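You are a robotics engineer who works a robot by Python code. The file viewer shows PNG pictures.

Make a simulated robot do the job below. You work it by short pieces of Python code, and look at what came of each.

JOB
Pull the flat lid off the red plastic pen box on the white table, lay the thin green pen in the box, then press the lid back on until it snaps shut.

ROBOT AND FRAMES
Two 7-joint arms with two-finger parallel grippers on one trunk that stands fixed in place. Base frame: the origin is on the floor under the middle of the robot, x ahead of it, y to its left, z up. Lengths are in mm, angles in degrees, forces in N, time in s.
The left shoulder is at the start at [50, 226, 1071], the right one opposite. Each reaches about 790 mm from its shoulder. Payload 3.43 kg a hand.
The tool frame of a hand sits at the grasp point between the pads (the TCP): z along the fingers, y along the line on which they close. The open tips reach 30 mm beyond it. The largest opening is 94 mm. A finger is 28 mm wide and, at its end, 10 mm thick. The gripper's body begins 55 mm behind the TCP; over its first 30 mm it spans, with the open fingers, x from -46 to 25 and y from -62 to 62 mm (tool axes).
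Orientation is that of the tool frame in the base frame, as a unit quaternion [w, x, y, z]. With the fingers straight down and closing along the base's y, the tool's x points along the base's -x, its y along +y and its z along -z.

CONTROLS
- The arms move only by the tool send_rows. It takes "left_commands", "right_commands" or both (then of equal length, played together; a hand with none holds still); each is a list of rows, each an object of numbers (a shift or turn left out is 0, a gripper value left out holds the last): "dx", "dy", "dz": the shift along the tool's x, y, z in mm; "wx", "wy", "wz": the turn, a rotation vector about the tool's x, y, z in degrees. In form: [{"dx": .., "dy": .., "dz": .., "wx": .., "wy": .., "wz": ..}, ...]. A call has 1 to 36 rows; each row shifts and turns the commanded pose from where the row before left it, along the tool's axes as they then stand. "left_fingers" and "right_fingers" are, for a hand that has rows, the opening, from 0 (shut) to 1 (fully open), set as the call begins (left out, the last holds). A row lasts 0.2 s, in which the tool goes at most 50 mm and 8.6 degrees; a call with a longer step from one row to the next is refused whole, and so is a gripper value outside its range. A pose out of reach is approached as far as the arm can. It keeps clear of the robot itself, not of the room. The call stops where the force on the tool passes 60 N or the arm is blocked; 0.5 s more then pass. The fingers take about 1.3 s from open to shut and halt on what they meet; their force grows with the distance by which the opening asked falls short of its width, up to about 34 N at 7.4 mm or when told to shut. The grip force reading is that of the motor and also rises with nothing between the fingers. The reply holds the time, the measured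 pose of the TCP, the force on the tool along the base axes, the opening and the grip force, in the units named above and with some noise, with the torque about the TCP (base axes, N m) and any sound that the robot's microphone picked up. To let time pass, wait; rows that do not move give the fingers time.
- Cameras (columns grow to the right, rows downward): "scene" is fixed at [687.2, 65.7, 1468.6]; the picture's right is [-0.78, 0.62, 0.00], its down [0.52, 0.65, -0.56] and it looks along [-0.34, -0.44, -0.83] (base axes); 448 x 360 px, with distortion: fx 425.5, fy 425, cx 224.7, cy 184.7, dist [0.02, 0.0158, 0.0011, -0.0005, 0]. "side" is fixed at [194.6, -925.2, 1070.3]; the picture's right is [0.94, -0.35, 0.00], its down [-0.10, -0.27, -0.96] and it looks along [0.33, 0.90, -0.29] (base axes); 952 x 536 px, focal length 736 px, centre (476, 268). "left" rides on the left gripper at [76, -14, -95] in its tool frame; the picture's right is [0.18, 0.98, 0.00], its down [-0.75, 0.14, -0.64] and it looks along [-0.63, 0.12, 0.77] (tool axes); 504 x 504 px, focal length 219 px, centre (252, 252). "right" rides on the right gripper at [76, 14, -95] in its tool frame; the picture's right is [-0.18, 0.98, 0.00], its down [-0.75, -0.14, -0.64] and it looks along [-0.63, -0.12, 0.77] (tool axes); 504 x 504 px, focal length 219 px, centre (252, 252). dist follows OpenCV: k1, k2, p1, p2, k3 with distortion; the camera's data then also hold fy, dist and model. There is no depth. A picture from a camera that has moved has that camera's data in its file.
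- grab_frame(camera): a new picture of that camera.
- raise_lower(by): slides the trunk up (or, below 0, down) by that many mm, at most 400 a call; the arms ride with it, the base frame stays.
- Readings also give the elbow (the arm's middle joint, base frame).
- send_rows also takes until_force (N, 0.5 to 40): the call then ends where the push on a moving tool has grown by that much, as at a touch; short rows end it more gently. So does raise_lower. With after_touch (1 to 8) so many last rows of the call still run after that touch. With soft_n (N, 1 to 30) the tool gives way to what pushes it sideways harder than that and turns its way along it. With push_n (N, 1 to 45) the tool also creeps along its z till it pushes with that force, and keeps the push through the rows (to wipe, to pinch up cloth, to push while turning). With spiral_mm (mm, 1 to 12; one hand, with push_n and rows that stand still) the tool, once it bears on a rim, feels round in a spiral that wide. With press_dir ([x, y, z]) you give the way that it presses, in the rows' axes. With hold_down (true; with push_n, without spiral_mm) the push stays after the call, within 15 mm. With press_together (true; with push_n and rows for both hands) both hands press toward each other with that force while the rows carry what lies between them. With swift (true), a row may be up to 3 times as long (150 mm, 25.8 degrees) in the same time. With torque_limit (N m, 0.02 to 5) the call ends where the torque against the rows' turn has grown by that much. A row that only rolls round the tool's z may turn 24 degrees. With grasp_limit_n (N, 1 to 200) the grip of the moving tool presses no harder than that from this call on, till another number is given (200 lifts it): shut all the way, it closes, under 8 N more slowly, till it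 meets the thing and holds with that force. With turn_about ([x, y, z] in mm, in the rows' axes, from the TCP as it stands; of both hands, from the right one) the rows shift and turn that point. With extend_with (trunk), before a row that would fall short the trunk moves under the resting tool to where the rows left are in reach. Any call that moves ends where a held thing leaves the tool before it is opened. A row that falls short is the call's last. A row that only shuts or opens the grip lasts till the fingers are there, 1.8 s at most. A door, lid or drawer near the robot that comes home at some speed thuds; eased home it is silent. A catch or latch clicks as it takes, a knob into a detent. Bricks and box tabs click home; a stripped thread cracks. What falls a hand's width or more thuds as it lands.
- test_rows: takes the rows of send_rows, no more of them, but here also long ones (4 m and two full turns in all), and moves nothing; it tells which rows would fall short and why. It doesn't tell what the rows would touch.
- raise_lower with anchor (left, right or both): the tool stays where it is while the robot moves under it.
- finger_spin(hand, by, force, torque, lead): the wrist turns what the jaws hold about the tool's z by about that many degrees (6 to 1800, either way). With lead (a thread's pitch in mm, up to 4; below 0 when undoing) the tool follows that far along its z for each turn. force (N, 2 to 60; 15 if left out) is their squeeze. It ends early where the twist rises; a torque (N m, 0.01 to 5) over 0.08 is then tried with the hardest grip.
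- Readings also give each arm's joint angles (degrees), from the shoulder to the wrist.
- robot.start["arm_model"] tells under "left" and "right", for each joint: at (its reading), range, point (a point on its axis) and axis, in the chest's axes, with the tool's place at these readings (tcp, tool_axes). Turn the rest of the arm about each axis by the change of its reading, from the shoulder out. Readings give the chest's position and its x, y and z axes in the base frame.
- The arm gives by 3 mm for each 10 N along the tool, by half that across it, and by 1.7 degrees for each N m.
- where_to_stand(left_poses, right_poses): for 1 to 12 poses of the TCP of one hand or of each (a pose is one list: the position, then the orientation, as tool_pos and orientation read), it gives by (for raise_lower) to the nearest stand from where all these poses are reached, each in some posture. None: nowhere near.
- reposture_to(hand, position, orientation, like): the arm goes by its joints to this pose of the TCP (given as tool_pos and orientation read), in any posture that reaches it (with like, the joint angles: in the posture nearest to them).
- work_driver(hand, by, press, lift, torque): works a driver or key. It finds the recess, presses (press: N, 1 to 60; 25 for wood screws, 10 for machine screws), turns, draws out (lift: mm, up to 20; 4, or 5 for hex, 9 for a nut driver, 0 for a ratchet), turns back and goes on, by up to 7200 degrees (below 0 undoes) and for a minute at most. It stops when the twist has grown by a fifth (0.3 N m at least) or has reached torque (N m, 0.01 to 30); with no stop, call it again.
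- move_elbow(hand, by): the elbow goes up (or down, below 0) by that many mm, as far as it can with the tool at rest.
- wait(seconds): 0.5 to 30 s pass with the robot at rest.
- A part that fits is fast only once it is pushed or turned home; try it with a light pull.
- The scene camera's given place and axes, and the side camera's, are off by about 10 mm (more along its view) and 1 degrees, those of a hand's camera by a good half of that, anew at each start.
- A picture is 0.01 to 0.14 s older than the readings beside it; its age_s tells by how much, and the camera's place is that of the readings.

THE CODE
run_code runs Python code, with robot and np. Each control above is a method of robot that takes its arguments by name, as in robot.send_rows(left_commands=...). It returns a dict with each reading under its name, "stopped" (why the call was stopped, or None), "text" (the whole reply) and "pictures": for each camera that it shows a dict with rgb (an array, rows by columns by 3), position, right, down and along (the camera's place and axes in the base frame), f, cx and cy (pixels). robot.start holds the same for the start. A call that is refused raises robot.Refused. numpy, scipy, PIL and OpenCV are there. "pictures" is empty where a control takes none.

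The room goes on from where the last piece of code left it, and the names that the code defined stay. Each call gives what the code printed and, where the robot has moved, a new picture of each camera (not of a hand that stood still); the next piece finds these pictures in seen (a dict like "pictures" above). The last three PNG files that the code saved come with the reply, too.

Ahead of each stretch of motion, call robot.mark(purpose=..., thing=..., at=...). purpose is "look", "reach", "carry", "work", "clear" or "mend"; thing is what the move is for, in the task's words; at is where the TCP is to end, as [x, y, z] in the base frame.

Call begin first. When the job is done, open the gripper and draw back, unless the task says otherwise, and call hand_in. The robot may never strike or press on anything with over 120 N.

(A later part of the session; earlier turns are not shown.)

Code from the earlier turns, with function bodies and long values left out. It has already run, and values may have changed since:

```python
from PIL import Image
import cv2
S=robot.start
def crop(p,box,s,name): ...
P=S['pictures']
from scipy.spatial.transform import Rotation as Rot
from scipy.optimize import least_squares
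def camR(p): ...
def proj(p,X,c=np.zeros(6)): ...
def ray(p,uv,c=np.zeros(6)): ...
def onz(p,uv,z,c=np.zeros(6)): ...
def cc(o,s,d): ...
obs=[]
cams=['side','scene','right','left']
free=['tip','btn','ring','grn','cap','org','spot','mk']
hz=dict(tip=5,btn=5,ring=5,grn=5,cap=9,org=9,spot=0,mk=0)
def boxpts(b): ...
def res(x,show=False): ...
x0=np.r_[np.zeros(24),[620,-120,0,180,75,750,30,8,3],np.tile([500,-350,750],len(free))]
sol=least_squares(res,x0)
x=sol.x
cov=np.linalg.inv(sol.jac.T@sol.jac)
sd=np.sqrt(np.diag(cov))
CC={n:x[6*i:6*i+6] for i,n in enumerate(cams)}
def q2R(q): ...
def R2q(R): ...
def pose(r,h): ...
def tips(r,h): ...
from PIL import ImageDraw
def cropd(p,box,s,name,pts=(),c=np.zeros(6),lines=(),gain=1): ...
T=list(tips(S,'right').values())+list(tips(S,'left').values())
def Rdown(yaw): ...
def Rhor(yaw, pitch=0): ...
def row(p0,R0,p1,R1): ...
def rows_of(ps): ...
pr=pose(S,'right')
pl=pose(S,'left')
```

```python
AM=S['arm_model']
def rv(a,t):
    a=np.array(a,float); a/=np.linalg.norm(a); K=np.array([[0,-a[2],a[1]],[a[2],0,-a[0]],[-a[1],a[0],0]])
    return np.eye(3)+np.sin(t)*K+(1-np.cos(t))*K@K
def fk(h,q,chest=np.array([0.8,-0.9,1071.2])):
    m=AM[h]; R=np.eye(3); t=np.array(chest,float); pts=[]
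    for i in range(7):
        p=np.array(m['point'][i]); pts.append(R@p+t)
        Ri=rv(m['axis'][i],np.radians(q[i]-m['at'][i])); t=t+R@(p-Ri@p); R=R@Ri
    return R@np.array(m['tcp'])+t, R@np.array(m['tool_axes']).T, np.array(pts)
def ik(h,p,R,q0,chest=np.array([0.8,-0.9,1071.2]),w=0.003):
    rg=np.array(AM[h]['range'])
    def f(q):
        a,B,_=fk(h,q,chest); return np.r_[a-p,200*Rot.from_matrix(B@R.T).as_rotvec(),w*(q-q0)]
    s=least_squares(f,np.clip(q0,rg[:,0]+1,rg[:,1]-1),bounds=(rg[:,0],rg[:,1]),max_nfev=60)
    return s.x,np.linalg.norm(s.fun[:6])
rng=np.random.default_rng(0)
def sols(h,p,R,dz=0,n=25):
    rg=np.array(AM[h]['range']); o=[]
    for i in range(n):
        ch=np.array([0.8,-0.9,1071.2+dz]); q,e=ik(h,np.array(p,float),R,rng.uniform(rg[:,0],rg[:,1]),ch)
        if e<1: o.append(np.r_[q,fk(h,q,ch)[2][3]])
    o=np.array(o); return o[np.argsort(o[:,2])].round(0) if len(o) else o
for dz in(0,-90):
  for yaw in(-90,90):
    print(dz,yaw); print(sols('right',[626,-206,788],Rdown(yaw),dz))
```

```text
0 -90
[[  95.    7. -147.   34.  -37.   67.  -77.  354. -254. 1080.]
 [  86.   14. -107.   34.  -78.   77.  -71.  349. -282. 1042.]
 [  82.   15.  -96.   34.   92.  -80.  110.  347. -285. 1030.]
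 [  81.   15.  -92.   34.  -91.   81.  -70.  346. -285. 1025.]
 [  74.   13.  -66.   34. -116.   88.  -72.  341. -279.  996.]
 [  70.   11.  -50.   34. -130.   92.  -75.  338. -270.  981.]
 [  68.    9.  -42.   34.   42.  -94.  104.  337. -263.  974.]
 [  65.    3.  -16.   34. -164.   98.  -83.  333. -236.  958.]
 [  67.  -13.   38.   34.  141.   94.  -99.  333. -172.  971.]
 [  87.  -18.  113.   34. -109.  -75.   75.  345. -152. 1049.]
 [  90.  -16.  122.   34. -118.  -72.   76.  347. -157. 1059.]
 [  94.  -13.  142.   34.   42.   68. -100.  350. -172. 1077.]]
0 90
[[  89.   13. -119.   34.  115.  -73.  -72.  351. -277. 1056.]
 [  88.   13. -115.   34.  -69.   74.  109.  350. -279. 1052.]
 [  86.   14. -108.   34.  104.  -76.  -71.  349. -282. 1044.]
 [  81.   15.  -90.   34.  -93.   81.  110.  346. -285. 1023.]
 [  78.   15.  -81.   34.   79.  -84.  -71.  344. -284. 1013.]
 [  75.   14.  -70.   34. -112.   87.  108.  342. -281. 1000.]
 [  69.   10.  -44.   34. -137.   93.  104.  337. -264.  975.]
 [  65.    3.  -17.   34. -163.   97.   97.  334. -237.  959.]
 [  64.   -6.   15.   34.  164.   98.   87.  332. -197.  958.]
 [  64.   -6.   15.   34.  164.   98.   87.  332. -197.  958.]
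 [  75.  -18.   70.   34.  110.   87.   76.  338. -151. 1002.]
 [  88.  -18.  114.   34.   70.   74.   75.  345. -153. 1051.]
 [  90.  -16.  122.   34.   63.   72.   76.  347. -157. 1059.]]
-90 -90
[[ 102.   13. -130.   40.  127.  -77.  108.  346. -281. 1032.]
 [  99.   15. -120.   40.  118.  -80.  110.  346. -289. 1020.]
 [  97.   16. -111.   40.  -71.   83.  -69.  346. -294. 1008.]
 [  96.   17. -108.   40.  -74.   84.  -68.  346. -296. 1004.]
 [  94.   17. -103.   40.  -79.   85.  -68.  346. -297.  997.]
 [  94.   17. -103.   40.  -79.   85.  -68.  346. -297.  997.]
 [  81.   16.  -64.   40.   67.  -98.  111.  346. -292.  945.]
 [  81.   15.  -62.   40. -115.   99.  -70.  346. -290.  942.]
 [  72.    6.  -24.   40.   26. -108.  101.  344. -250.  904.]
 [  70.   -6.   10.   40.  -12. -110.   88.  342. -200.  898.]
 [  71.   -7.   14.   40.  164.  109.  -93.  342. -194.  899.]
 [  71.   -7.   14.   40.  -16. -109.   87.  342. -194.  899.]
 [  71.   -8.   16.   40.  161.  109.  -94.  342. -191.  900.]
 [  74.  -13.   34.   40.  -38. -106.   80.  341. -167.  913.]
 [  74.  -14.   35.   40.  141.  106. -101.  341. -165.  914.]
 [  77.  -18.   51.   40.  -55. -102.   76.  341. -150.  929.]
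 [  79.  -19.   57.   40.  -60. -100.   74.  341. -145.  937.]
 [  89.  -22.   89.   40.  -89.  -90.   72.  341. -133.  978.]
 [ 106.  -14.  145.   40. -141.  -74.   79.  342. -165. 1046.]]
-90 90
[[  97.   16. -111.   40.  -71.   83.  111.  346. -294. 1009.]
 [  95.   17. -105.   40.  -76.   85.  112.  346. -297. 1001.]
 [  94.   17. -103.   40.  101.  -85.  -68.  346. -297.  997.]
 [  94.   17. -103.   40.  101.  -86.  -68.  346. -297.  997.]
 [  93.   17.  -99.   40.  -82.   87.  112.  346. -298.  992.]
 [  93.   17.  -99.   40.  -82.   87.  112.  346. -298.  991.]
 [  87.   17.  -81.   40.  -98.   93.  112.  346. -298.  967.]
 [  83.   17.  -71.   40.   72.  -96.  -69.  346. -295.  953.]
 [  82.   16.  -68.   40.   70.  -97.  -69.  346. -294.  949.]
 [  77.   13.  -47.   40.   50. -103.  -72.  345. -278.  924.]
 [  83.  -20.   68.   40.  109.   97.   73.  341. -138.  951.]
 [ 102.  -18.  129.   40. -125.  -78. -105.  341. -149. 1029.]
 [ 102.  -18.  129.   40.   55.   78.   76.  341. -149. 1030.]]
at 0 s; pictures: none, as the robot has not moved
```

```python
qr=np.array(S['right_joint angles']); ql=np.array(S['left_joint angles'])
qt,e=ik('right',np.array([626,-206,835.]),Rdown(-90),np.array([90,15,-100,36,-82,80,-71.])); print(qt,e)
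for s in np.linspace(0,1,9):
    a,B,pts=fk('right',qr+(qt-qr)*s); print(a,B[:,2],pts[3])
for y in(-130,-50):
  for dz in(0,):
    print(y,dz); print(sols('left',[388,y,741],Rhor(0),dz,30))
    t=robot.test_rows(left_commands=rows_of([pl,(np.array([320,y,741.]),Rhor(0)),(np.array([388,y,741.]),Rhor(0))])); print(t['text'])
    print(robot.where_to_stand(left_poses=[[388,y,741]+R2q(Rhor(0))])['text'])
```

```text
[  88.96   16.65 -101.01   38.66  -81.74   82.19  -68.47] 3.709424039023335e-05
[ 295.75 -380.59 1015.24] [ 0. -0. -1.] [  68.58 -529.81 1091.06]
[ 329.42 -392.31  976.15] [-0.01  0.26 -0.97] [  76.75 -528.3  1040.34]
[ 369.48 -383.28  928.06] [-0.03  0.45 -0.89] [ 102.97 -516.84  995.79]
[ 412.87 -351.13  879.27] [-0.08  0.58 -0.81] [ 143.63 -495.86  963.79]
[ 454.52 -302.28  837.02] [-0.14  0.62 -0.77] [ 193.03 -466.32  948.87]
[ 491.65 -250.44  805.37] [-0.21  0.58 -0.79] [ 244.36 -429.68  953.04]
[ 527.65 -211.54  787.74] [-0.23  0.46 -0.86] [ 290.8  -387.65  975.6 ]
[ 570.75 -196.64  792.31] [-0.16  0.26 -0.95] [ 326.52 -342.07 1013.5 ]
[ 626. -206.  835.] [-0.  0. -1.] [ 347.4  -294.7  1062.01]
-130 0
[[  59.  -23. -134.   72.   -9. -110.  -52.  278.   93.  917.]
 [  43.  -13. -113.   72.  -39. -102.  -70.  243.  139.  851.]
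 [  40.  -12. -110.   72.  -43. -100.  -72.  235.  144.  842.]
 [  36.  -11. -105.   72.  -49.  -97.  -75.  221.  150.  830.]
 [  23.   -9.  -89.   72.  113.   86.   98.  168.  157.  798.]
 [   5.  -13.  -67.   72.  -92.  -68.  -86.   86.  140.  781.]
 [   1.  -15.  -62.   72.   82.   63.   95.   67.  131.  782.]
 [  -3.  -17.  -57.   72. -104.  -59.  -84.   49.  120.  785.]
 [  -3.  -17.  -56.   72. -106.  -58.  -84.   45.  118.  786.]
 [  -5.  -18.  -54.   72. -108.  -56.  -84.   39.  114.  788.]
 [  -5.  -19.  -53.   72.   71.   55.   97.   37.  112.  789.]
 [ -11.  -23.  -46.   72.   59.   49.  100.   14.   93.  799.]
 [ -11.  -23.  -46.   72.   59.   49.  100.   14.   93.  799.]
 [ -11.  -23.  -46.   72.   59.   49.  100.   14.   93.  799.]
 [ -11.  -23.  -46.   72.   59.   49.  100.   14.   93.  799.]]
left hand would fall short: row 1 (row 1: the arm would meet the robot's body; short by 23.0 mm and 13.0 degrees; another posture of the arm reaches the last pose; with extend_with the robot looks for a place from which the rows are in reach)
by: 0.0
-50 0
[[  52.   -2. -122.   89.  -33. -110.  -64.  282.  199.  875.]
 [  50.   -1. -121.   89.  -35. -109.  -66.  277.  203.  869.]
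 [  47.    1. -116.   89.  -40. -106.  -69.  266.  213.  856.]
 [  34.    6. -101.   89.  -56.  -96.  -78.  217.  234.  816.]
 [  28.    6.  -94.   89.  -62.  -91.  -82.  192.  238.  802.]
 [  23.    6.  -88.   89.  113.   86.   96.  169.  239.  791.]
 [   9.    4.  -73.   89.  -81.  -72.  -88.  104.  228.  772.]
 [   7.    4.  -70.   89.  -83.  -70.  -88.   95.  225.  770.]
 [   6.    3.  -69.   89.   96.   69.   92.   89.  222.  769.]
 [   1.    1.  -63.   89.  -89.  -63.  -89.   65.  212.  767.]
 [  -1.    0.  -61.   89.  -91.  -61.  -89.   57.  208.  767.]
 [  -8.   -5.  -52.   89. -101.  -52.  -87.   19.  182.  771.]
 [ -19.  -16.  -38.   89. -124.  -37.  -79.  -30.  129.  794.]
 [ -20.  -17.  -37.   89.   55.   36.  102.  -33.  125.  796.]
 [ -24.  -23.  -30.   89.   39.   31.  112.  -47.   97.  813.]]
left hand would fall short: row 1 (row 1: the arm would meet the robot's body; short by 23.0 mm and 13.0 degrees; another posture of the arm reaches the last pose; with extend_with the robot looks for a place from which the rows are in reach)
by: 0.0
at 0 s; pictures: scene, side
```

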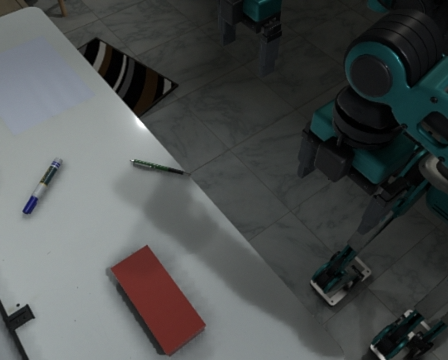

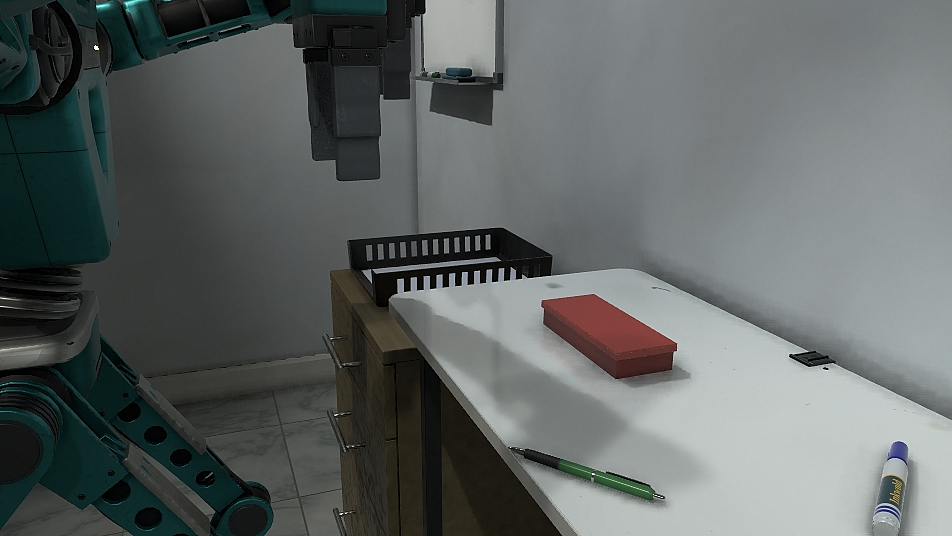

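```python
def T_(h,ps,**k):
    return robot.test_rows(**{h+'_commands':rows_of(ps)},**k)['text']
A=np.array
end=[(A([626,-206,840.]),Rdown(-90)),(A([626,-206,788.]),Rdown(-90))]
for via in [[(A([330,-350,880.]),Rdown(-20))],[(A([400,-380,860.]),Rdown(-30))],[(A([380,-300,860.]),Rdown(-30))],[(A([320,-370,920.]),Rdown(-15)),(A([400,-330,840.]),Rdown(-40))],[(A([450,-380,900.]),Rdown(-40))],[(A([400,-320,920.]),Rdown(-30))]]:
    print([v[0] for v in via],T_('right',[pr]+via+end))
for y in(-130,-80,-40):
  for yaw in(0,-15):
    d=Rhor(yaw)[:,2]; g=A([385,y,741.])
    print(y,yaw,T_('left',[pl,(A([380,y+30,900.]),Rhor(yaw,45)),(g-50*d,Rhor(yaw)),(g,Rhor(yaw))]))
```

```text
[array([ 330., -350.,  880.])] right hand would fall short: row 2, 3 (row 2: joint 1, 2 at its end (1 is at the shoulder); short by 105.0 mm and 22.0 degrees; another posture of the arm reaches the last pose; with extend_with the robot looks for a place from which the rows are in reach)
[array([ 400., -380.,  860.])] right hand would fall short: row 2, 3 (row 2: joint 1, 2 at its end (1 is at the shoulder); short by 109.0 mm and 23.0 degrees; another posture of the arm reaches the last pose; with extend_with the robot looks for a place from which the rows are in reach)
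[array([ 380., -300.,  860.])] right hand would fall short: row 2, 3 (row 2: joint 1, 2 at its end (1 is at the shoulder); short by 107.0 mm and 24.0 degrees; another posture of the arm reaches the last pose; with extend_with the robot looks for a place from which the rows are in reach)
[array([ 320., -370.,  920.]), array([ 400., -330.,  840.])] right hand would fall short: row 3, 4 (row 3: joint 1, 2 at its end (1 is at the shoulder); short by 109.0 mm and 21.0 degrees; another posture of the arm reaches the last pose; with extend_with the robot looks for a place from which the rows are in reach)
[array([ 450., -380.,  900.])] right hand would fall short: row 2, 3 (row 2: joint 1, 2 at its end (1 is at the shoulder); short by 108.0 mm and 21.0 degrees; another posture of the arm reaches the last pose; with extend_with the robot looks for a place from which the rows are in reach)
[array([ 400., -320.,  920.])] right hand would fall short: row 2, 3 (row 2: joint 1, 2 at its end (1 is at the shoulder); short by 102.0 mm and 23.0 degrees; another posture of the arm reaches the last pose; with extend_with the robot looks for a place from which the rows are in reach)
-130 0 left hand would fall short: row 2, 3 (row 2: joint 2, 5, 6 at its end (1 is at the shoulder); short by 57.0 mm and 16.0 degrees; another posture of the arm reaches the last pose; with extend_with the robot looks for a place from which the rows are in reach)
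-130 -15 left hand would fall short: row 2, 3 (row 2: joint 2, 5 at its end (1 is at the shoulder); short by 57.0 mm and 16.0 degrees; another posture of the arm reaches the last pose; with extend_with the robot looks for a place from which the rows are in reach)
-80 0 left hand would fall short: row 2, 3 (row 2: joint 2, 6 at its end (1 is at the shoulder); short by 47.0 mm and 13.0 degrees; another posture of the arm reaches the last pose; with extend_with the robot looks for a place from which the rows are in reach)
-80 -15 every row is in reach
-40 0 left hand would fall short: row 2, 3 (row 2: joint 2, 6 at its end (1 is at the shoulder); short by 47.0 mm and 13.0 degrees; another posture of the arm reaches the last pose; with extend_with the robot looks for a place from which the rows are in reach)
-40 -15 every row is in reach
at 0 s; pictures: scene, side
```

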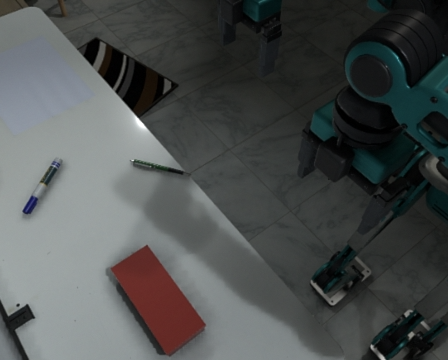

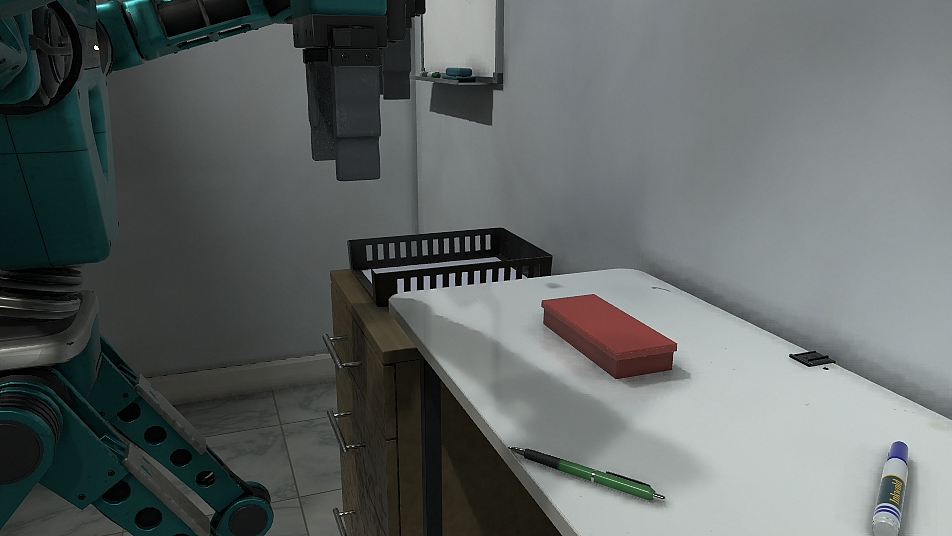

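```python
tp=A([[sx*14,sy*57,30] for sx in(-1,1) for sy in(-1,1)])
for tgt,yaw in [([600,-212,885.],-90),([560,-230,890.],-80),([500,-260,915.],-60)]:
    qt,e=ik('right',A(tgt),Rdown(yaw),A([85,25,-90,50,-85,88,-75.])); print(tgt,qt,e)
    for s in np.linspace(0,1,9):
        a,B,pts=fk('right',qr+(qt-qr)*s); w=a+tp@B.T; print('  ',a,B[:,2],'low',w[:,2].min().round(),'ymax',w[:,1].max().round(),'wrist',pts[5])
```

```text
[600, -212, 885.0] [ 90.95  25.38 -91.24  54.71 -88.81  89.81 -60.68] 8.648439568310673e-05
   [ 295.75 -380.59 1015.24] [ 0. -0. -1.] low 985.0 ymax -324.0 wrist [ 295.59 -380.54 1205.24]
   [ 325.22 -392.4   984.44] [ 0.    0.2  -0.98] low 943.0 ymax -329.0 wrist [ 324.45 -431.18 1170.44]
   [ 361.29 -386.91  947.53] [-0.    0.37 -0.93] low 899.0 ymax -324.0 wrist [ 362.11 -456.94 1124.15]
   [ 402.16 -362.42  911.13] [-0.04  0.48 -0.88] low 862.0 ymax -304.0 wrist [ 408.92 -453.04 1078.  ]
   [ 443.91 -322.94  880.93] [-0.08  0.52 -0.85] low 836.0 ymax -269.0 wrist [ 460.05 -421.69 1042.45]
   [ 483.13 -277.6   860.06] [-0.13  0.49 -0.86] low 821.0 ymax -228.0 wrist [ 508.45 -371.06 1023.54]
   [ 519.75 -238.04  850.34] [-0.15  0.39 -0.91] low 816.0 ymax -196.0 wrist [ 548.66 -312.5  1022.74]
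   [ 557.46 -214.52  855.69] [-0.11  0.22 -0.97] low 819.0 ymax -184.0 wrist [ 578.95 -257.03 1039.62]
   [ 600. -212.  885.] [-0.  0. -1.] low 855.0 ymax -198.0 wrist [ 600.01 -212.01 1075.  ]
[560, -230, 890.0] [ 91.25  35.39 -90.47  71.26 -89.11  90.57 -64.13] 0.00014762619745577505
   [ 295.75 -380.59 1015.24] [ 0. -0. -1.] low 985.0 ymax -324.0 wrist [ 295.59 -380.54 1205.24]
   [ 320.17 -388.51  987.34] [ 0.    0.17 -0.99] low 948.0 ymax -326.0 wrist [ 319.51 -420.3  1174.66]
   [ 350.62 -382.01  956.  ] [-0.    0.3  -0.95] low 910.0 ymax -319.0 wrist [ 351.16 -439.92 1136.96]
   [ 385.6  -360.59  925.99] [-0.03  0.4  -0.92] low 878.0 ymax -300.0 wrist [ 390.49 -436.25 1100.21]
   [ 422.07 -327.51  901.13] [-0.06  0.44 -0.9 ] low 855.0 ymax -271.0 wrist [ 433.78 -410.7  1071.55]
   [ 457.21 -289.47  883.39] [-0.1   0.42 -0.9 ] low 842.0 ymax -237.0 wrist [ 475.6  -368.83 1055.04]
   [ 490.36 -255.22  873.67] [-0.11  0.34 -0.94] low 838.0 ymax -209.0 wrist [ 511.37 -318.96 1051.42]
   [ 523.6  -233.39  874.03] [-0.08  0.19 -0.98] low 841.0 ymax -196.0 wrist [ 539.25 -270.14 1059.78]
   [ 560. -230.  890.] [-0.  0. -1.] low 860.0 ymax -206.0 wrist [ 560.01 -230.01 1080.  ]
[500, -260, 915.0] [ 93.07  48.28 -88.25  89.82 -87.96  94.05 -78.36] 0.0001779024266514161
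   [ 295.75 -380.59 1015.24] [ 0. -0. -1.] low 985.0 ymax -324.0 wrist [ 295.59 -380.54 1205.24]
   [ 313.42 -384.91  992.34] [ 0.    0.12 -0.99] low 955.0 ymax -323.0 wrist [ 312.87 -407.99 1180.93]
   [ 336.17 -378.27  968.33] [-0.    0.22 -0.97] low 926.0 ymax -315.0 wrist [ 336.31 -420.84 1153.5 ]
   [ 362.87 -361.17  946.3 ] [-0.01  0.3  -0.96] low 901.0 ymax -298.0 wrist [ 365.57 -417.45 1127.75]
   [ 391.4  -336.15  928.49] [-0.04  0.33 -0.94] low 883.0 ymax -275.0 wrist [ 398.15 -398.71 1107.77]
   [ 419.69 -307.69  915.91] [-0.06  0.32 -0.95] low 873.0 ymax -249.0 wrist [ 430.39 -367.94 1095.78]
   [ 446.71 -281.53  908.77] [-0.06  0.26 -0.96] low 869.0 ymax -226.0 wrist [ 458.98 -330.37 1091.98]
   [ 472.99 -263.85  907.69] [-0.05  0.15 -0.99] low 873.0 ymax -214.0 wrist [ 482.15 -292.29 1095.32]
   [ 500. -260.  915.] [-0. -0. -1.] low 885.0 ymax -219.0 wrist [ 500.01 -260.01 1105.  ]
at 0 s; pictures: none, as the robot has not moved
```

```python
def brief(r):
    print('t',r['time'],'stopped',r['stopped'])
    for k,v in r.items():
        if k not in('text','pictures','time','stopped','chest axes'): print('  ',k,v)
tgt=A([605,-210,875.])
qt,e=ik('right',tgt,Rdown(-90),A([90,25,-91,52,-88,88,-62.])); print(qt,e)
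robot.mark(purpose='reach',thing='flat lid of the red pen box',at=[626,-206,788])
r=robot.reposture_to(hand='right',position=tgt.tolist(),orientation=R2q(Rdown(-90)),like=qt.tolist()); brief(r)
```

```text
[ 90.15  23.96 -91.85  52.22 -88.79  88.67 -61.76] 4.272295657847976e-06
t 4.0 stopped None
   left_tool_pos [403.9, -68.5, 1049.0]
   left_orientation [0.001, 0.0, 1.0, 0.0]
   left_ft_force [1.2, -0.4, 1.2]
   left_ft_torque [-0.02, 0.0, 0.0]
   left_finger_gap 94.3
   left_finger_force 0.1
   left_joint angles [104.9, 0.1, -76.9, 78.1, -77.7, 105.5, -98.6]
   left_elbow [342.3, 204.7, 1154.2]
   right_tool_pos [605.6, -210.3, 876.0]
   right_orientation [0.0, 0.707, 0.707, -0.001]
   right_ft_force [0.3, -1.0, -0.4]
   right_ft_torque [-0.02, 0.0, -0.01]
   right_finger_gap 93.8
   right_finger_force 0.1
   right_joint angles [89.2, 23.7, -90.1, 51.5, -90.3, 89.3, -62.2]
   right_elbow [335.7, -329.0, 1071.5]
   trunk travel left (down, up) [-99.0, 168.0]
   chest position [-0.7, 0.2, 1073.3]
at 4 s; pictures: scene, right, side
```

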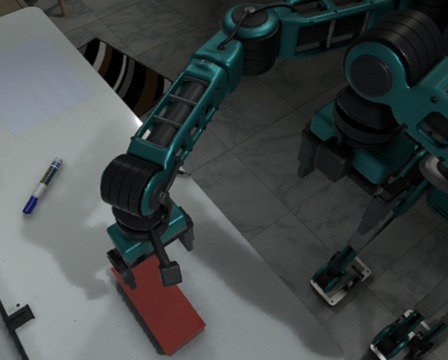

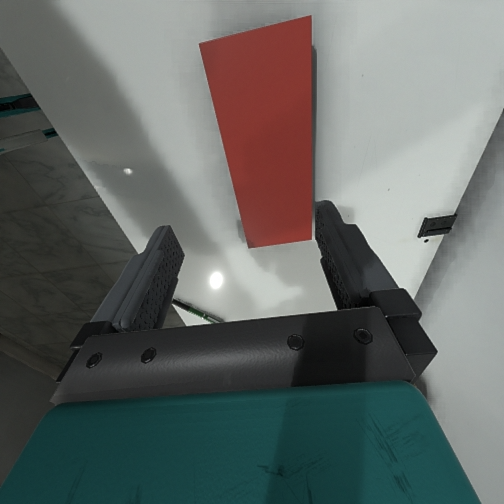

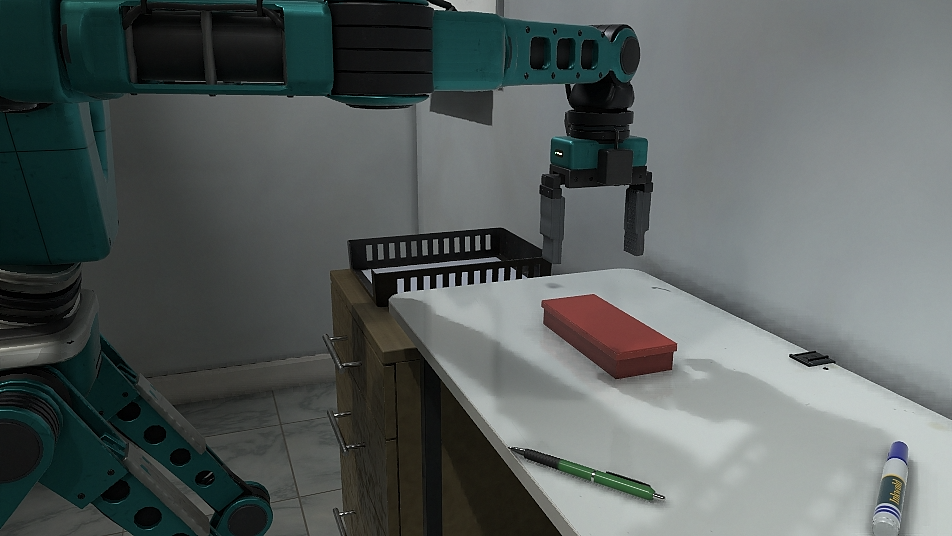

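```python
P1=dict(seen); r1=r
def redness(p):
    a=p['rgb'].astype(float); return (a[...,0]-0.5*(a[...,1]+a[...,2]))
from scipy.ndimage import map_coordinates, gaussian_filter
def edgefit(img,a,b,w=3,t0=.1,t1=.9,n=40):
    a=A(a,float);b=A(b,float);d=(b-a)/np.linalg.norm(b-a);nn=A([-d[1],d[0]]);pts=[]
    s=np.linspace(-w,w,int(w*8)+1)
    for t in np.linspace(t0,t1,n):
        c=a+(b-a)*t; q=c+s[:,None]*nn
        v=map_coordinates(img,[q[:,1]-.5,q[:,0]-.5],order=1); g=np.abs(np.gradient(v)); g=np.clip(g-0.3*g.max(),0,None)
        pts.append(c+nn*(g*s).sum()/max(g.sum(),1e-9))
    pts=A(pts); L=cv2.fitLine(pts.astype(np.float32),cv2.DIST_HUBER,0,.01,.01).ravel()
    return np.cross([L[2],L[3],1],[L[2]+L[0],L[3]+L[1],1]).astype(float)
def quad(img,cs,w=3):
    Ls=[edgefit(img,cs[i],cs[(i+1)%4],w) for i in range(4)]; o=[]
    for i in range(4):
        x=np.cross(Ls[i-1],Ls[i]); o.append(x[:2]/x[2])
    return A(o)
Q1=quad(redness(P1['right']),[(248,248),(312,239),(311,15),(199,43)]); print(Q1)
Qs=quad(redness(P['scene']),[obs[1][2][k] for k in 'ABCD']); print(Qs,[obs[1][2][k] for k in 'ABCD'])
cropd(P1['side'],(530,165,665,275),8,'a.png',list(tips(r,'right').values()),CC['side'],gain=1.6)
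cropd(P1['right'],(140,190,350,300),6,'b.png',gain=1.8)
cropd(P['left'],(130,165,360,275),6,'c.png',gain=1.8)
```

```text
[[248.39 248.52]
 [312.13 239.65]
 [311.69  14.96]
 [198.67  43.41]]
[[147.2  244.67]
 [110.34 268.47]
 [167.4  355.75]
 [206.36 325.49]] [(147.14285714285714, 244.57142857142858), (110.42857142857143, 268.57142857142856), (167.57142857142856, 355.1428571428571), (206.14285714285714, 325.0)]
at 4 s; pictures: a.png, b.png, c.png
```

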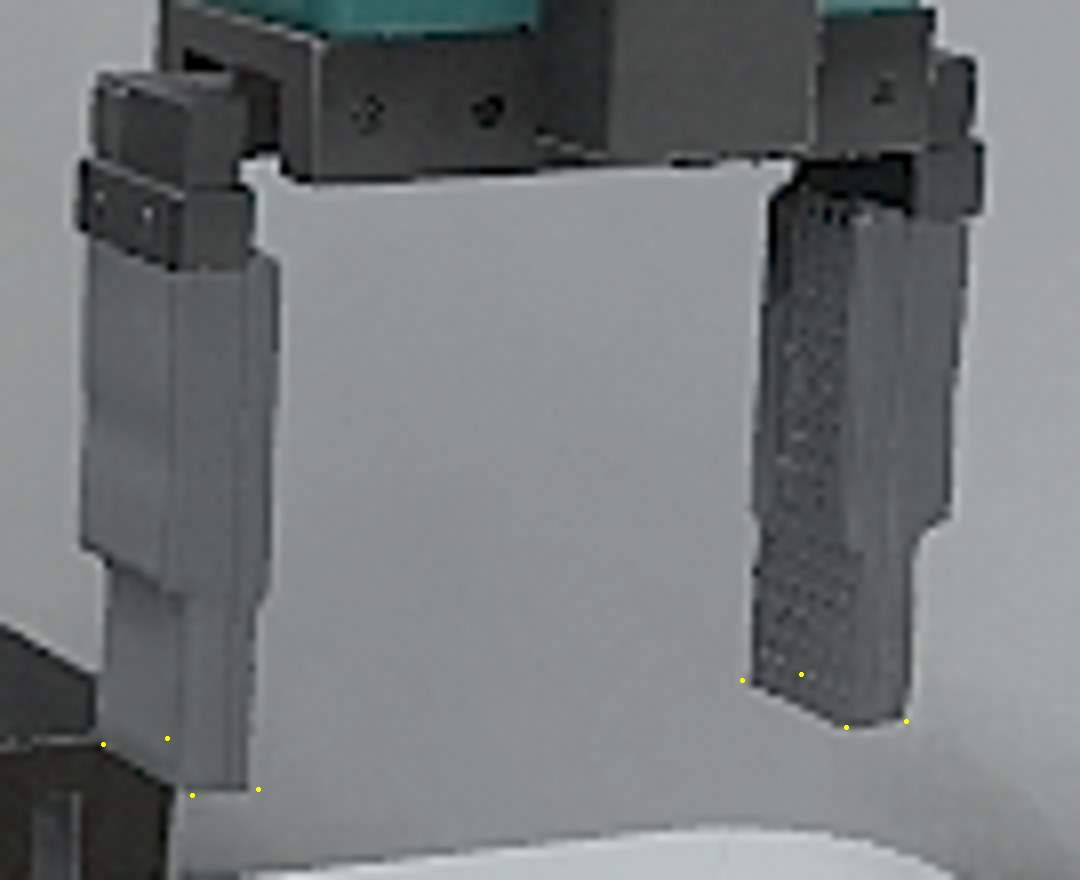

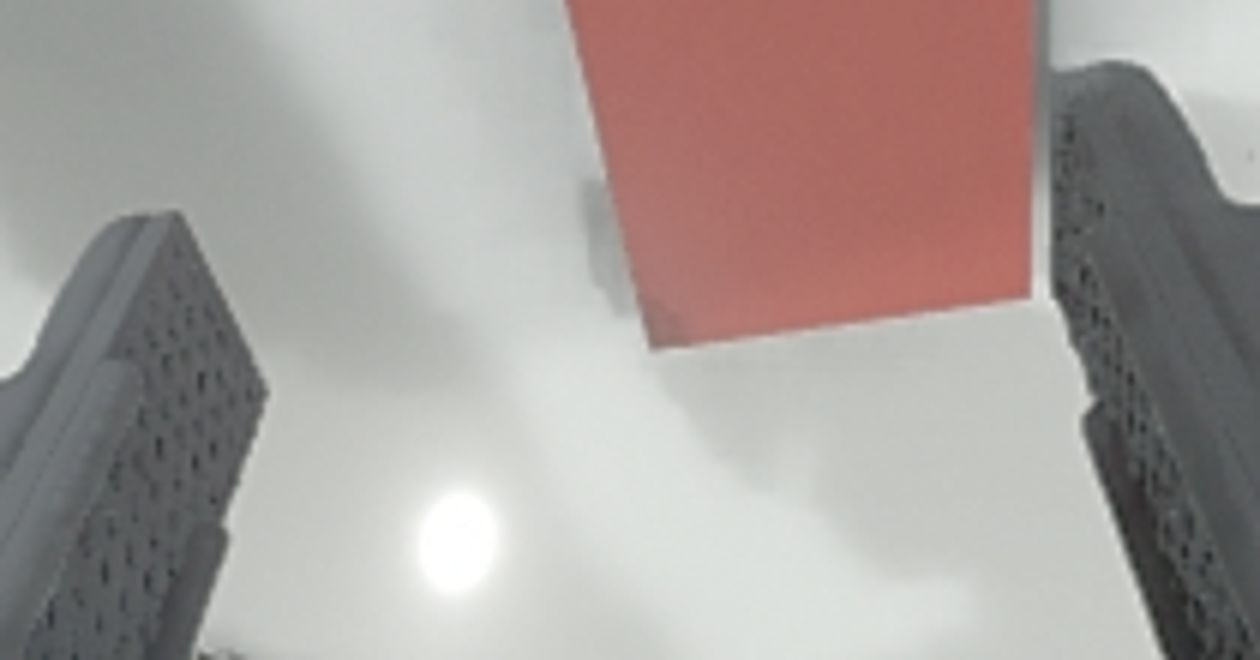

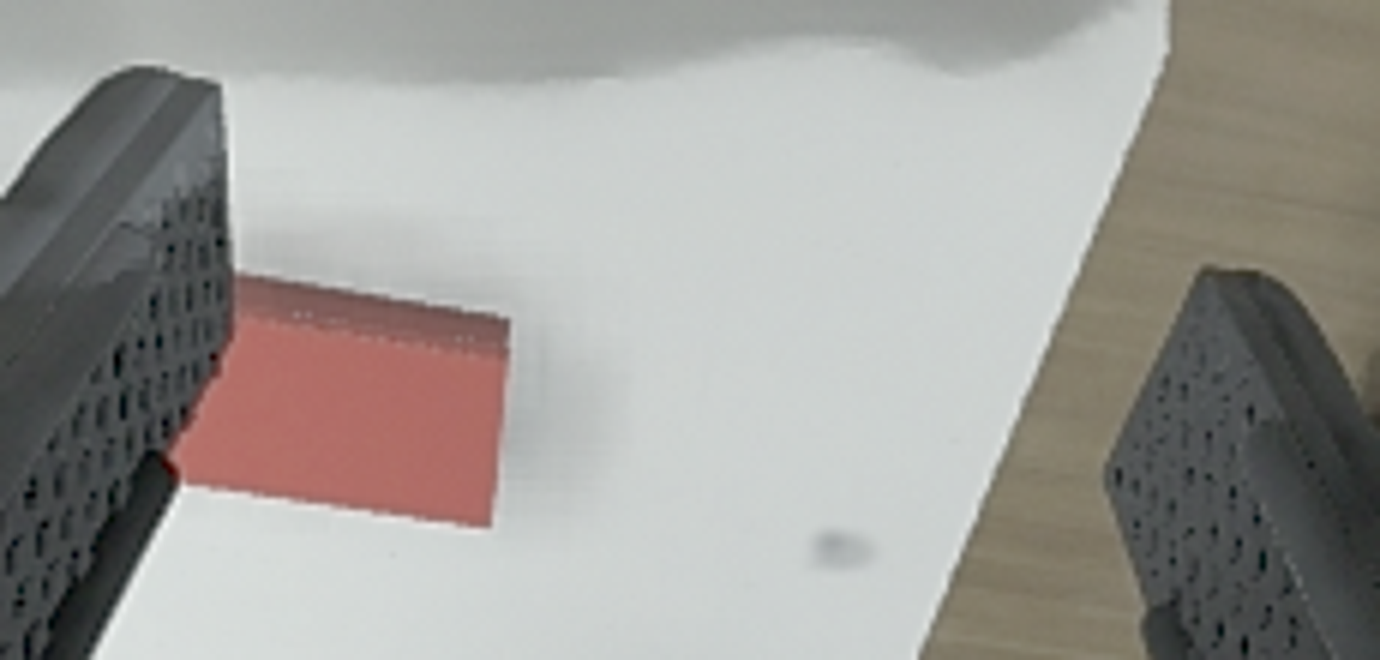

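```python
obs.append(('right',P1['right'],dict(zip('ABCD',Q1))))
fobs=[] # cam, pic, reading, hand, {(sx,sy):uv}
fobs.append(('right',P1['right'],r1,'right',cc((140,190),6,{(1,-1):(178,210),(-1,-1):(269,392),(1,1):(1053,72),(-1,1):(1053,292)})))
fobs.append(('left',P['left'],S,'left',cc((130,165),6,{(1,-1):(221,84),(-1,-1):(234,335),(1,1):(1203,267),(-1,1):(1104,473)})))
fobs.append(('side',P1['side'],r1,'right',cc((530,165),8,{(-1,-1):(246,788),(1,1):(751,684),(-1,1):(848,728)})))
fobs.append(('side',P['side'],S,'right',cc((285,30),6,{(1,-1):(309,897),(1,1):(178,786)})))
def res2(x,show=False):
    r=list(res(x[:-3],show)); C={n:x[6*i:6*i+6] for i,n in enumerate(cams)}; wx,gy,zt=x[-3:]
    for cn,p,rd,h,d in fobs:
        pp,R=pose(rd,h)
        for (sx,sy),uv in d.items():
            e=proj(p,pp+R@[sx*wx,sy*(rd[h+'_finger_gap']/2+gy),zt],C[cn])[0]-uv; r+=list(e/0.6)
            if show: print('F',cn,sx,sy,e)
    r+=[(wx-14)/.7,gy/1.5,(zt-30)/.7]
    return A(r)
sol=least_squares(res2,np.r_[x[:57],14,0,30]); x=sol.x; res2(x,True)
cov=np.linalg.inv(sol.jac.T@sol.jac); sd=np.sqrt(np.diag(cov))
print(x[:24].reshape(4,6)); print(x[24:33],sd[24:33]); print(dict(zip(free,x[33:57].reshape(-1,3))),x[-3:])
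CC={n:x[6*i:6*i+6] for i,n in enumerate(cams)}
```

```text
side A [-0.15 -0.45]
side B [0.24 0.64]
side C [0.02 0.34]
side D [-0.36  0.09]
side Ab [-0.18 -0.19]
side Bb [-0.05  0.06]
side Db [0.32 0.11]
side As [-0.6 -0.4]
side Bs [-0.04  0.33]
side Ds [-0.06  0.04]
side tip [-0.35 -0.03]
side btn [-0.23  0.19]
side ring [ 0.24 -0.16]
side grn [ 0.73 -0.24]
side spot [-0.02  0.02]
side mk [ 0.1 -0.1]
scene A [-0.23  0.14]
scene B [-0.22 -0.09]
scene C [-0.13 -0.15]
scene D [0.02 0.05]
scene tip [0.53 0.08]
scene btn [-0.35 -0.44]
scene grn [ 0.24 -0.41]
scene cap [0.31 0.61]
scene org [-0.17  0.2 ]
right A [0.71 1.18]
right B [-0.35  0.56]
right D [ 0.45 -1.05]
right Ab [-0.62  0.19]
right Db [ 0.33 -0.34]
right tip [-0.29  0.01]
right btn [0.48 0.61]
right ring [-0.02 -0.77]
right grn [ 0.51 -0.64]
right cap [-0.93 -0.12]
right org [-0.41 -0.02]
left D [-0.36  0.14]
left C [-0.11  0.11]
left Db [-0.05  0.18]
left tip [-0.44  0.87]
left grn [ 0.16 -0.66]
left cap [0.07 0.24]
left org [ 0.27 -0.37]
left spot [-0.01  0.05]
left mk [ 0.09 -0.25]
right A [0.26 0.05]
right B [0.04 0.06]
right C [-0.18 -0.03]
right D [ 0.24 -0.01]
F right 1 -1 [0.09 0.18]
F right -1 -1 [-0.05  0.44]
F right 1 1 [0.02 0.45]
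F right -1 1 [-0.38 -0.98]
F left 1 -1 [ 0.02 -0.01]
F left -1 -1 [ 0.17 -0.05]
F left 1 1 [ 0.22 -0.35]
F left -1 1 [-0.16  0.27]
F side -1 -1 [ 0.29 -0.15]
F side 1 1 [-0.05 -0.42]
F side -1 1 [ 0.6  -0.12]
F side 1 -1 [0.05 0.45]
F side 1 1 [-0.31 -0.14]
[[  0.21   1.8    7.82   0.73   0.11  -0.33]
 [ -5.74  -0.13 -13.22   0.24   0.02  -0.88]
 [  4.3   -5.08  -5.28   0.18   0.53  -0.4 ]
 [  1.56   1.55   8.25  -0.39   0.23  -0.45]]
[ 630.54 -199.82    0.18  184.94   76.49  730.93   31.16    8.09    2.68] [0.32 0.4  0.13 0.63 0.35 0.89 0.41 0.46 0.29]
{'tip': array([ 426.89, -389.14,  734.89]), 'btn': array([ 511.37, -502.84,  735.7 ]), 'ring': array([ 474.32, -456.42,  736.04]), 'grn': array([ 456.81, -430.71,  735.72]), 'cap': array([ 714.09, -531.2 ,  740.65]), 'org': array([ 686.32, -551.29,  740.8 ]), 'spot': array([679.44,  33.22, 730.94]), 'mk': array([817.02, -26.87, 730.96])} [13.74  1.11 29.89]
at 4 s; pictures: none, as the robot has not moved
```

```python
from scipy.spatial.transform import Slerp
def plan(ps,v=40.,w=7.8,blend=25.,ease=True):
    # ps: [(p,R)], rounded corners, eased ends -> list of poses
    Pp=[];Qq=[]
    for (a,Ra),(b,Rb) in zip(ps[:-1],ps[1:]):
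        a=A(a,float);b=A(b,float); ang=np.degrees(Rot.from_matrix(Ra.T@Rb).magnitude())
        n=max(2,int(max(np.linalg.norm(b-a),ang*v/w)*2)); t=np.linspace(0,1,n,endpoint=False)
        Pp+=list(a+t[:,None]*(b-a)); Qq+=list(Slerp([0,1],Rot.from_matrix([Ra,Rb]))(t).as_quat())
    Pp.append(A(ps[-1][0],float)); Qq.append(Rot.from_matrix(ps[-1][1]).as_quat())
    Qq=A(Qq)
    for i in range(1,len(Qq)):
        if Qq[i]@Qq[i-1]<0: Qq[i]*=-1
    X=np.c_[A(Pp),Qq]
    if blend and len(ps)>2:
        k=min(int(blend*2),len(X)-2); Xp=np.r_[2*X[0]-X[k:0:-1],X,2*X[-1]-X[-2:-k-2:-1]]
        ker=np.hanning(2*k+1); ker/=ker.sum(); X=np.stack([np.convolve(Xp[:,j],ker,'valid') for j in range(7)],1)
    Rr=Rot.from_quat(X[:,3:]); c=np.maximum(np.linalg.norm(np.diff(X[:,:3],axis=0),axis=1)/v,np.degrees((Rr[:-1].inv()*Rr[1:]).magnitude())/w)
    s=np.r_[0,np.cumsum(c)]; n=1
    while True:
        wt=np.ones(n)
        if ease and n>=3: wt[0]=.5; wt[-1]=.35
        if ease and n>=6: wt[-2]=.7
        if wt.sum()>=s[-1]: break
        n+=1
    u=np.r_[0,np.cumsum(wt)]/wt.sum()*s[-1]
    Y=np.stack([np.interp(u,s,X[:,j]) for j in range(7)],1)
    return [(y[:3],Rot.from_quat(y[3:]).as_matrix()) for y in Y]
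def show(r,hs=('right',)):
    print('t',r['time'],'stopped',r['stopped'],{k:v for k,v in r.items() if not k.startswith(('left_','right_','chest','trunk')) and k not in('text','pictures','time','stopped')})
    for h in hs:
        print(' ',h,r[h+'_tool_pos'],r[h+'_orientation'],'F',r[h+'_ft_force'],'T',r[h+'_ft_torque'],'gap',r[h+'_finger_gap'],r[h+'_finger_force'],r[h+'_joint angles'])
def go(h,wps,fingers=None,v=40.,w=7.8,blend=25.,ease=True,test=True,**k):
    global r
    rows=rows_of(plan([pose(r,h)]+wps,v,w,blend,ease))
    if test:
        t=robot.test_rows(**{h+'_commands':rows})['text']
        if 'every row' not in t: print('NOT MOVED',t); return None
    kw={h+'_commands':rows}
    if fingers is not None: kw[h+'_fingers']=fingers
    r=robot.send_rows(**kw,**k); print(len(rows),'rows'); show(r,(h,)); return r
go('right',[(A([630.3,-199.8,815.]),Rdown(-89.8)),(A([630.5,-199.8,795.]),Rdown(-89.8))],v=30,blend=15)
```

```text
5 rows
t 5.4 stopped None {"right joints allow a turn about the tool's z of": [240.0, -100.0]}
  right [628.6, -198.3, 794.6] [-0.001, 0.707, 0.707, -0.002] F [-0.3, 0.5, -0.4] T [-0.03, -0.02, 0.02] gap 93.8 0.0 [81.5, 12.2, -91.1, 30.0, -91.7, 81.6, -72.0]
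at 5 s; pictures: scene, right, side
```

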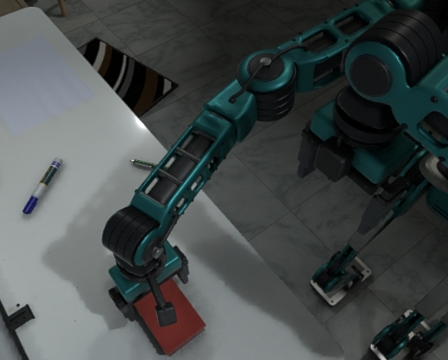

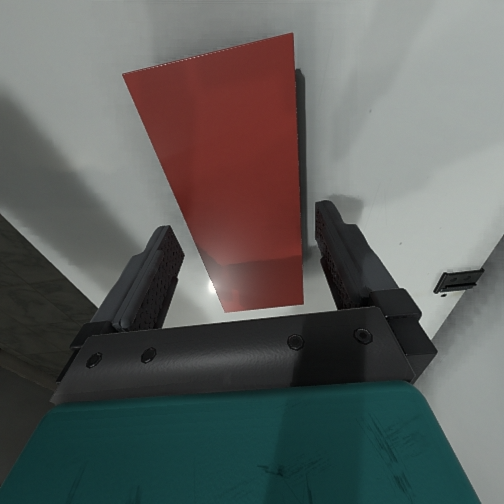

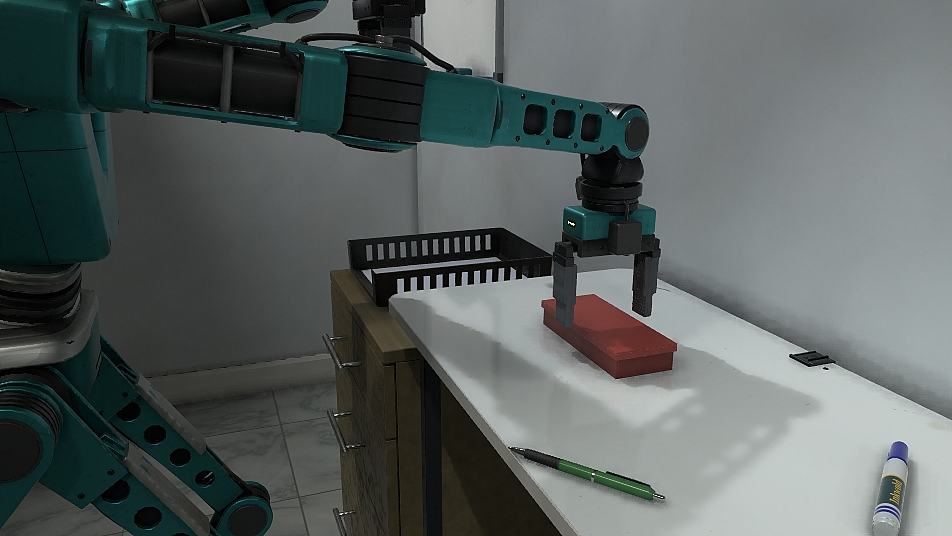

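```python
P2=dict(seen); r2=r
Q2=quad(redness(P2['right']),[(224,312),(304,304),(293,33),(122,74)]); print(Q2)
bp=boxpts(x[24:33]); print(proj(P2['right'],A([bp[k] for k in 'ABCD']),CC['right']))
obs.append(('right',P2['right'],dict(zip('ABCD',Q2))))
sol=least_squares(res2,x); x=sol.x
cov=np.linalg.inv(sol.jac.T@sol.jac); sd=np.sqrt(np.diag(cov))
print(x[:24].reshape(4,6)); print(x[24:33],sd[24:33]); print(dict(zip(free,x[33:57].reshape(-1,3))),x[-3:])
CC={n:x[6*i:6*i+6] for i,n in enumerate(cams)}
bp=boxpts(x[24:33]); print(proj(P2['right'],A([bp[k] for k in 'ABCD']),CC['right'])-Q2)
cropd(P2['side'],(530,260,690,390),7,'a.png',list(tips(r,'right').values())+list(bp.values()),CC['side'],gain=1.4)
g=robot.grab_frame(camera='right'); print(g['text']); print(g['pictures']['right']['position'],P2['right']['position'])
print(quad(redness(g['pictures']['right']),Q2))
```

```text
[[225.23 312.73]
 [303.85 304.01]
 [293.51  32.17]
 [121.86  74.17]]
[[224.79 311.51]
 [303.34 303.05]
 [291.06  30.02]
 [120.57  72.2 ]]
[[ -1.6    1.47   9.46   0.73   0.27  -0.36]
 [ -6.49  -0.14 -12.74   0.23   0.06  -0.73]
 [  4.03  -5.47  -5.11   0.08   0.57  -0.21]
 [  1.78   1.27   8.39  -0.51   0.13  -0.41]]
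[ 630.91 -200.29   -0.    184.52   76.39  731.66   31.11    8.16    2.64] [0.23 0.31 0.1  0.53 0.29 0.84 0.4  0.46 0.28]
{'tip': array([ 427.01, -388.9 ,  735.52]), 'btn': array([ 511.04, -502.53,  736.45]), 'ring': array([ 474.15, -456.15,  736.76]), 'grn': array([ 456.77, -430.45,  736.4 ]), 'cap': array([ 713.61, -531.49,  741.52]), 'org': array([ 685.82, -551.49,  741.66]), 'spot': array([680.33,  32.49, 731.53]), 'mk': array([817.71, -27.7 , 731.65])} [13.74  1.04 29.86]
[[-0.05 -0.45]
 [-0.02 -0.27]
 [-0.68 -0.36]
 [-0.45 -0.44]]
taken
[ 644.9 -122.8  889.1] [ 644.9 -122.8  889.1]
[[225.3  312.72]
 [303.87 304.  ]
 [293.49  32.15]
 [121.85  74.21]]
at 5 s; pictures: a.png
```

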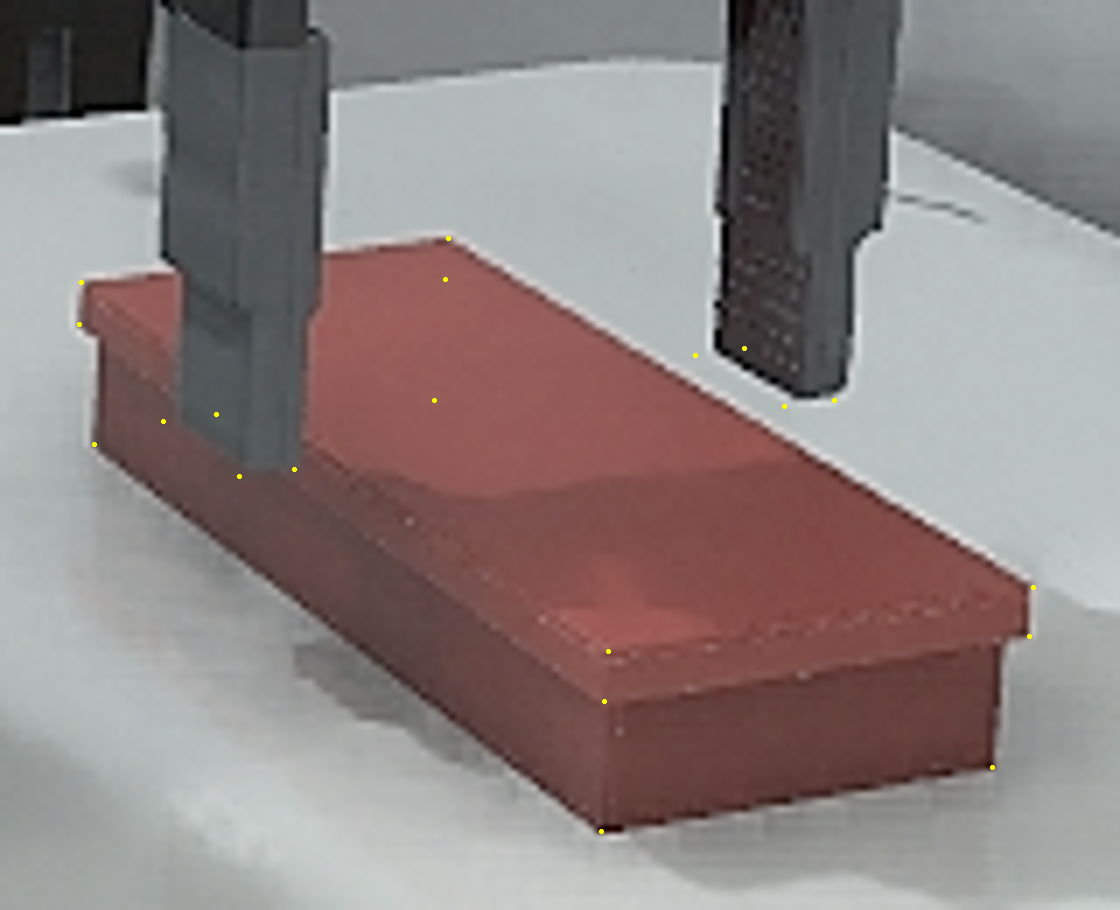

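```python
fobs.append(('side',P2['side'],r2,'right',cc((530,260),7,{(-1,-1):(301,467),(1,1):(715,354),(-1,1):(800,399)})))
RD=[(S,'right',P),(S,'left',P),(r1,'right',P1),(r2,'right',P2)]
def dT(rd,h,d):
    p,R=pose(rd,h); D=Rot.from_rotvec(np.radians(d[3:])).as_matrix(); return p,D,d[:3]
def res3(x,show=False):
    C={n:x[6*i:6*i+6] for i,n in enumerate(cams)}; b=x[24:33]; pts=boxpts(b); wx,gy,zt=x[57:60]; E=x[60:].reshape(-1,6)
    for i,n in enumerate(free): pts[n]=x[33+3*i:36+3*i]
    r=[]
    for j,(cn,p,d) in enumerate(obs):
        i=[i for i,(rd,h,PP) in enumerate(RD) if h==cn and PP.get(cn) is p]
        for k,uv in d.items():
            X=pts[k]
            if i:
                p0,D,t=dT(RD[i[0]][0],cn,E[i[0]]); X=D.T@(X-p0-t)+p0
            e=proj(p,X,C[cn])[0]-uv; r+=list(e/(0.5 if j<4 else 0.2))
            if show and (j>=4 or cn=='side'): print(cn,k,e)
    for cn,p,rd,h,d in fobs:
        pp,R=pose(rd,h)
        if cn!=h:
            i=[i for i,(a,b_,_) in enumerate(RD) if a is rd and b_==h][0]; _,D,t=dT(rd,h,E[i]); pp=pp+t; R=D@R
        for (sx,sy),uv in d.items():
            e=proj(p,pp+R@[sx*wx,sy*(rd[h+'_finger_gap']/2+gy),zt],C[cn])[0]-uv; r+=list(e/0.4)
            if show: print('F',cn,sx,sy,e)
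    for n in cams:
        s=np.array([6,6,10,.6,.6,.6]) if n in('side','scene') else np.array([3.5,3.5,6,.35,.35,.35]); r+=list(C[n]/s)
    for n in free: r.append((pts[n][2]-b[5]-hz[n])/1.0)
    r+=[(wx-14)/.7,gy/1.5,(zt-30)/.7]+list((E/[1,1,1,.15,.15,.15]).ravel())
    return A(r)
sol=least_squares(res3,np.r_[x[:60],np.zeros(24)]); x=sol.x; res3(x,True)
cov=np.linalg.inv(sol.jac.T@sol.jac); sd=np.sqrt(np.diag(cov))
print(x[:24].reshape(4,6)); print(x[24:33],sd[24:33]); print(dict(zip(free,x[33:57].reshape(-1,3))),x[57:60]); print(x[60:].reshape(-1,6))
CC={n:x[6*i:6*i+6] for i,n in enumerate(cams)}
print('lid top centre rel TCP',A([x[24],x[25],x[29]+x[30]])-pose(r2,'right')[0]-x[78:81])
```

```text
side A [ 0.01 -0.6 ]
side B [0.62 0.36]
side C [0.74 0.17]
side D [0.19 0.04]
side Ab [ 0.03 -0.2 ]
side Bb [ 0.47 -0.08]
side Db [0.85 0.15]
side As [-0.43 -0.35]
side Bs [0.34 0.24]
side Ds [0.51 0.16]
side tip [-0.23 -0.03]
side btn [-0.26  0.2 ]
side ring [ 0.24 -0.15]
side grn [ 0.79 -0.24]
side spot [0.09 0.  ]
side mk [ 0.13 -0.16]
right A [0.09 0.13]
right B [ 0.06 -0.08]
right C [0.12 0.03]
right D [-0.01  0.02]
right A [-0.21 -0.17]
right B [0.09 0.01]
right C [-0.24  0.13]
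right D [-0.05 -0.21]
F right 1 -1 [0.46 0.32]
F right -1 -1 [0.27 0.65]
F right 1 1 [0.6  0.51]
F right -1 1 [ 0.09 -0.88]
F left 1 -1 [-0.01  0.04]
F left -1 -1 [0.12 0.08]
F left 1 1 [ 0.13 -0.42]
F left -1 1 [-0.2  0.3]
F side -1 -1 [0.42 0.19]
F side 1 1 [ 0.22 -0.38]
F side -1 1 [ 0.83 -0.14]
F side 1 -1 [-0.09  0.18]
F side 1 1 [-0.07 -0.09]
F side -1 -1 [-1.46  0.22]
F side 1 1 [-1.34 -0.23]
F side -1 1 [-1.14  0.55]
[[  1.52   1.09   6.33   0.68  -0.03  -0.22]
 [ -6.72  -0.19 -13.18   0.25   0.1   -0.91]
 [  3.53  -4.99  -5.24   0.25   0.69  -0.35]
 [  1.51   1.97   8.21  -0.21   0.25  -0.4 ]]
[ 630.31 -199.93    0.16  184.8    76.74  730.66   31.35    8.33    2.61] [0.69 0.65 0.13 0.65 0.3  1.04 0.41 0.46 0.28]
{'tip': array([ 426.43, -389.27,  734.83]), 'btn': array([ 511.11, -503.08,  735.45]), 'ring': array([ 473.96, -456.59,  735.86]), 'grn': array([ 456.42, -430.87,  735.59]), 'cap': array([ 713.69, -531.18,  740.25]), 'org': array([ 685.93, -551.28,  740.42]), 'spot': array([678.06,  32.93, 730.81]), 'mk': array([815.47, -27.22, 730.63])} [13.76  1.14 29.9 ]
[[-0.05 -0.03  0.83 -0.11  0.08 -0.04]
 [ 0.61 -0.39  0.09 -0.   -0.02  0.03]
 [-0.41 -0.03 -0.31 -0.13 -0.14 -0.06]
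 [-0.39  0.48 -0.67  0.01  0.01  0.02]]
lid top centre rel TCP [  2.1   -2.11 -31.91]
at 5 s; pictures: none, as the robot has not moved
```

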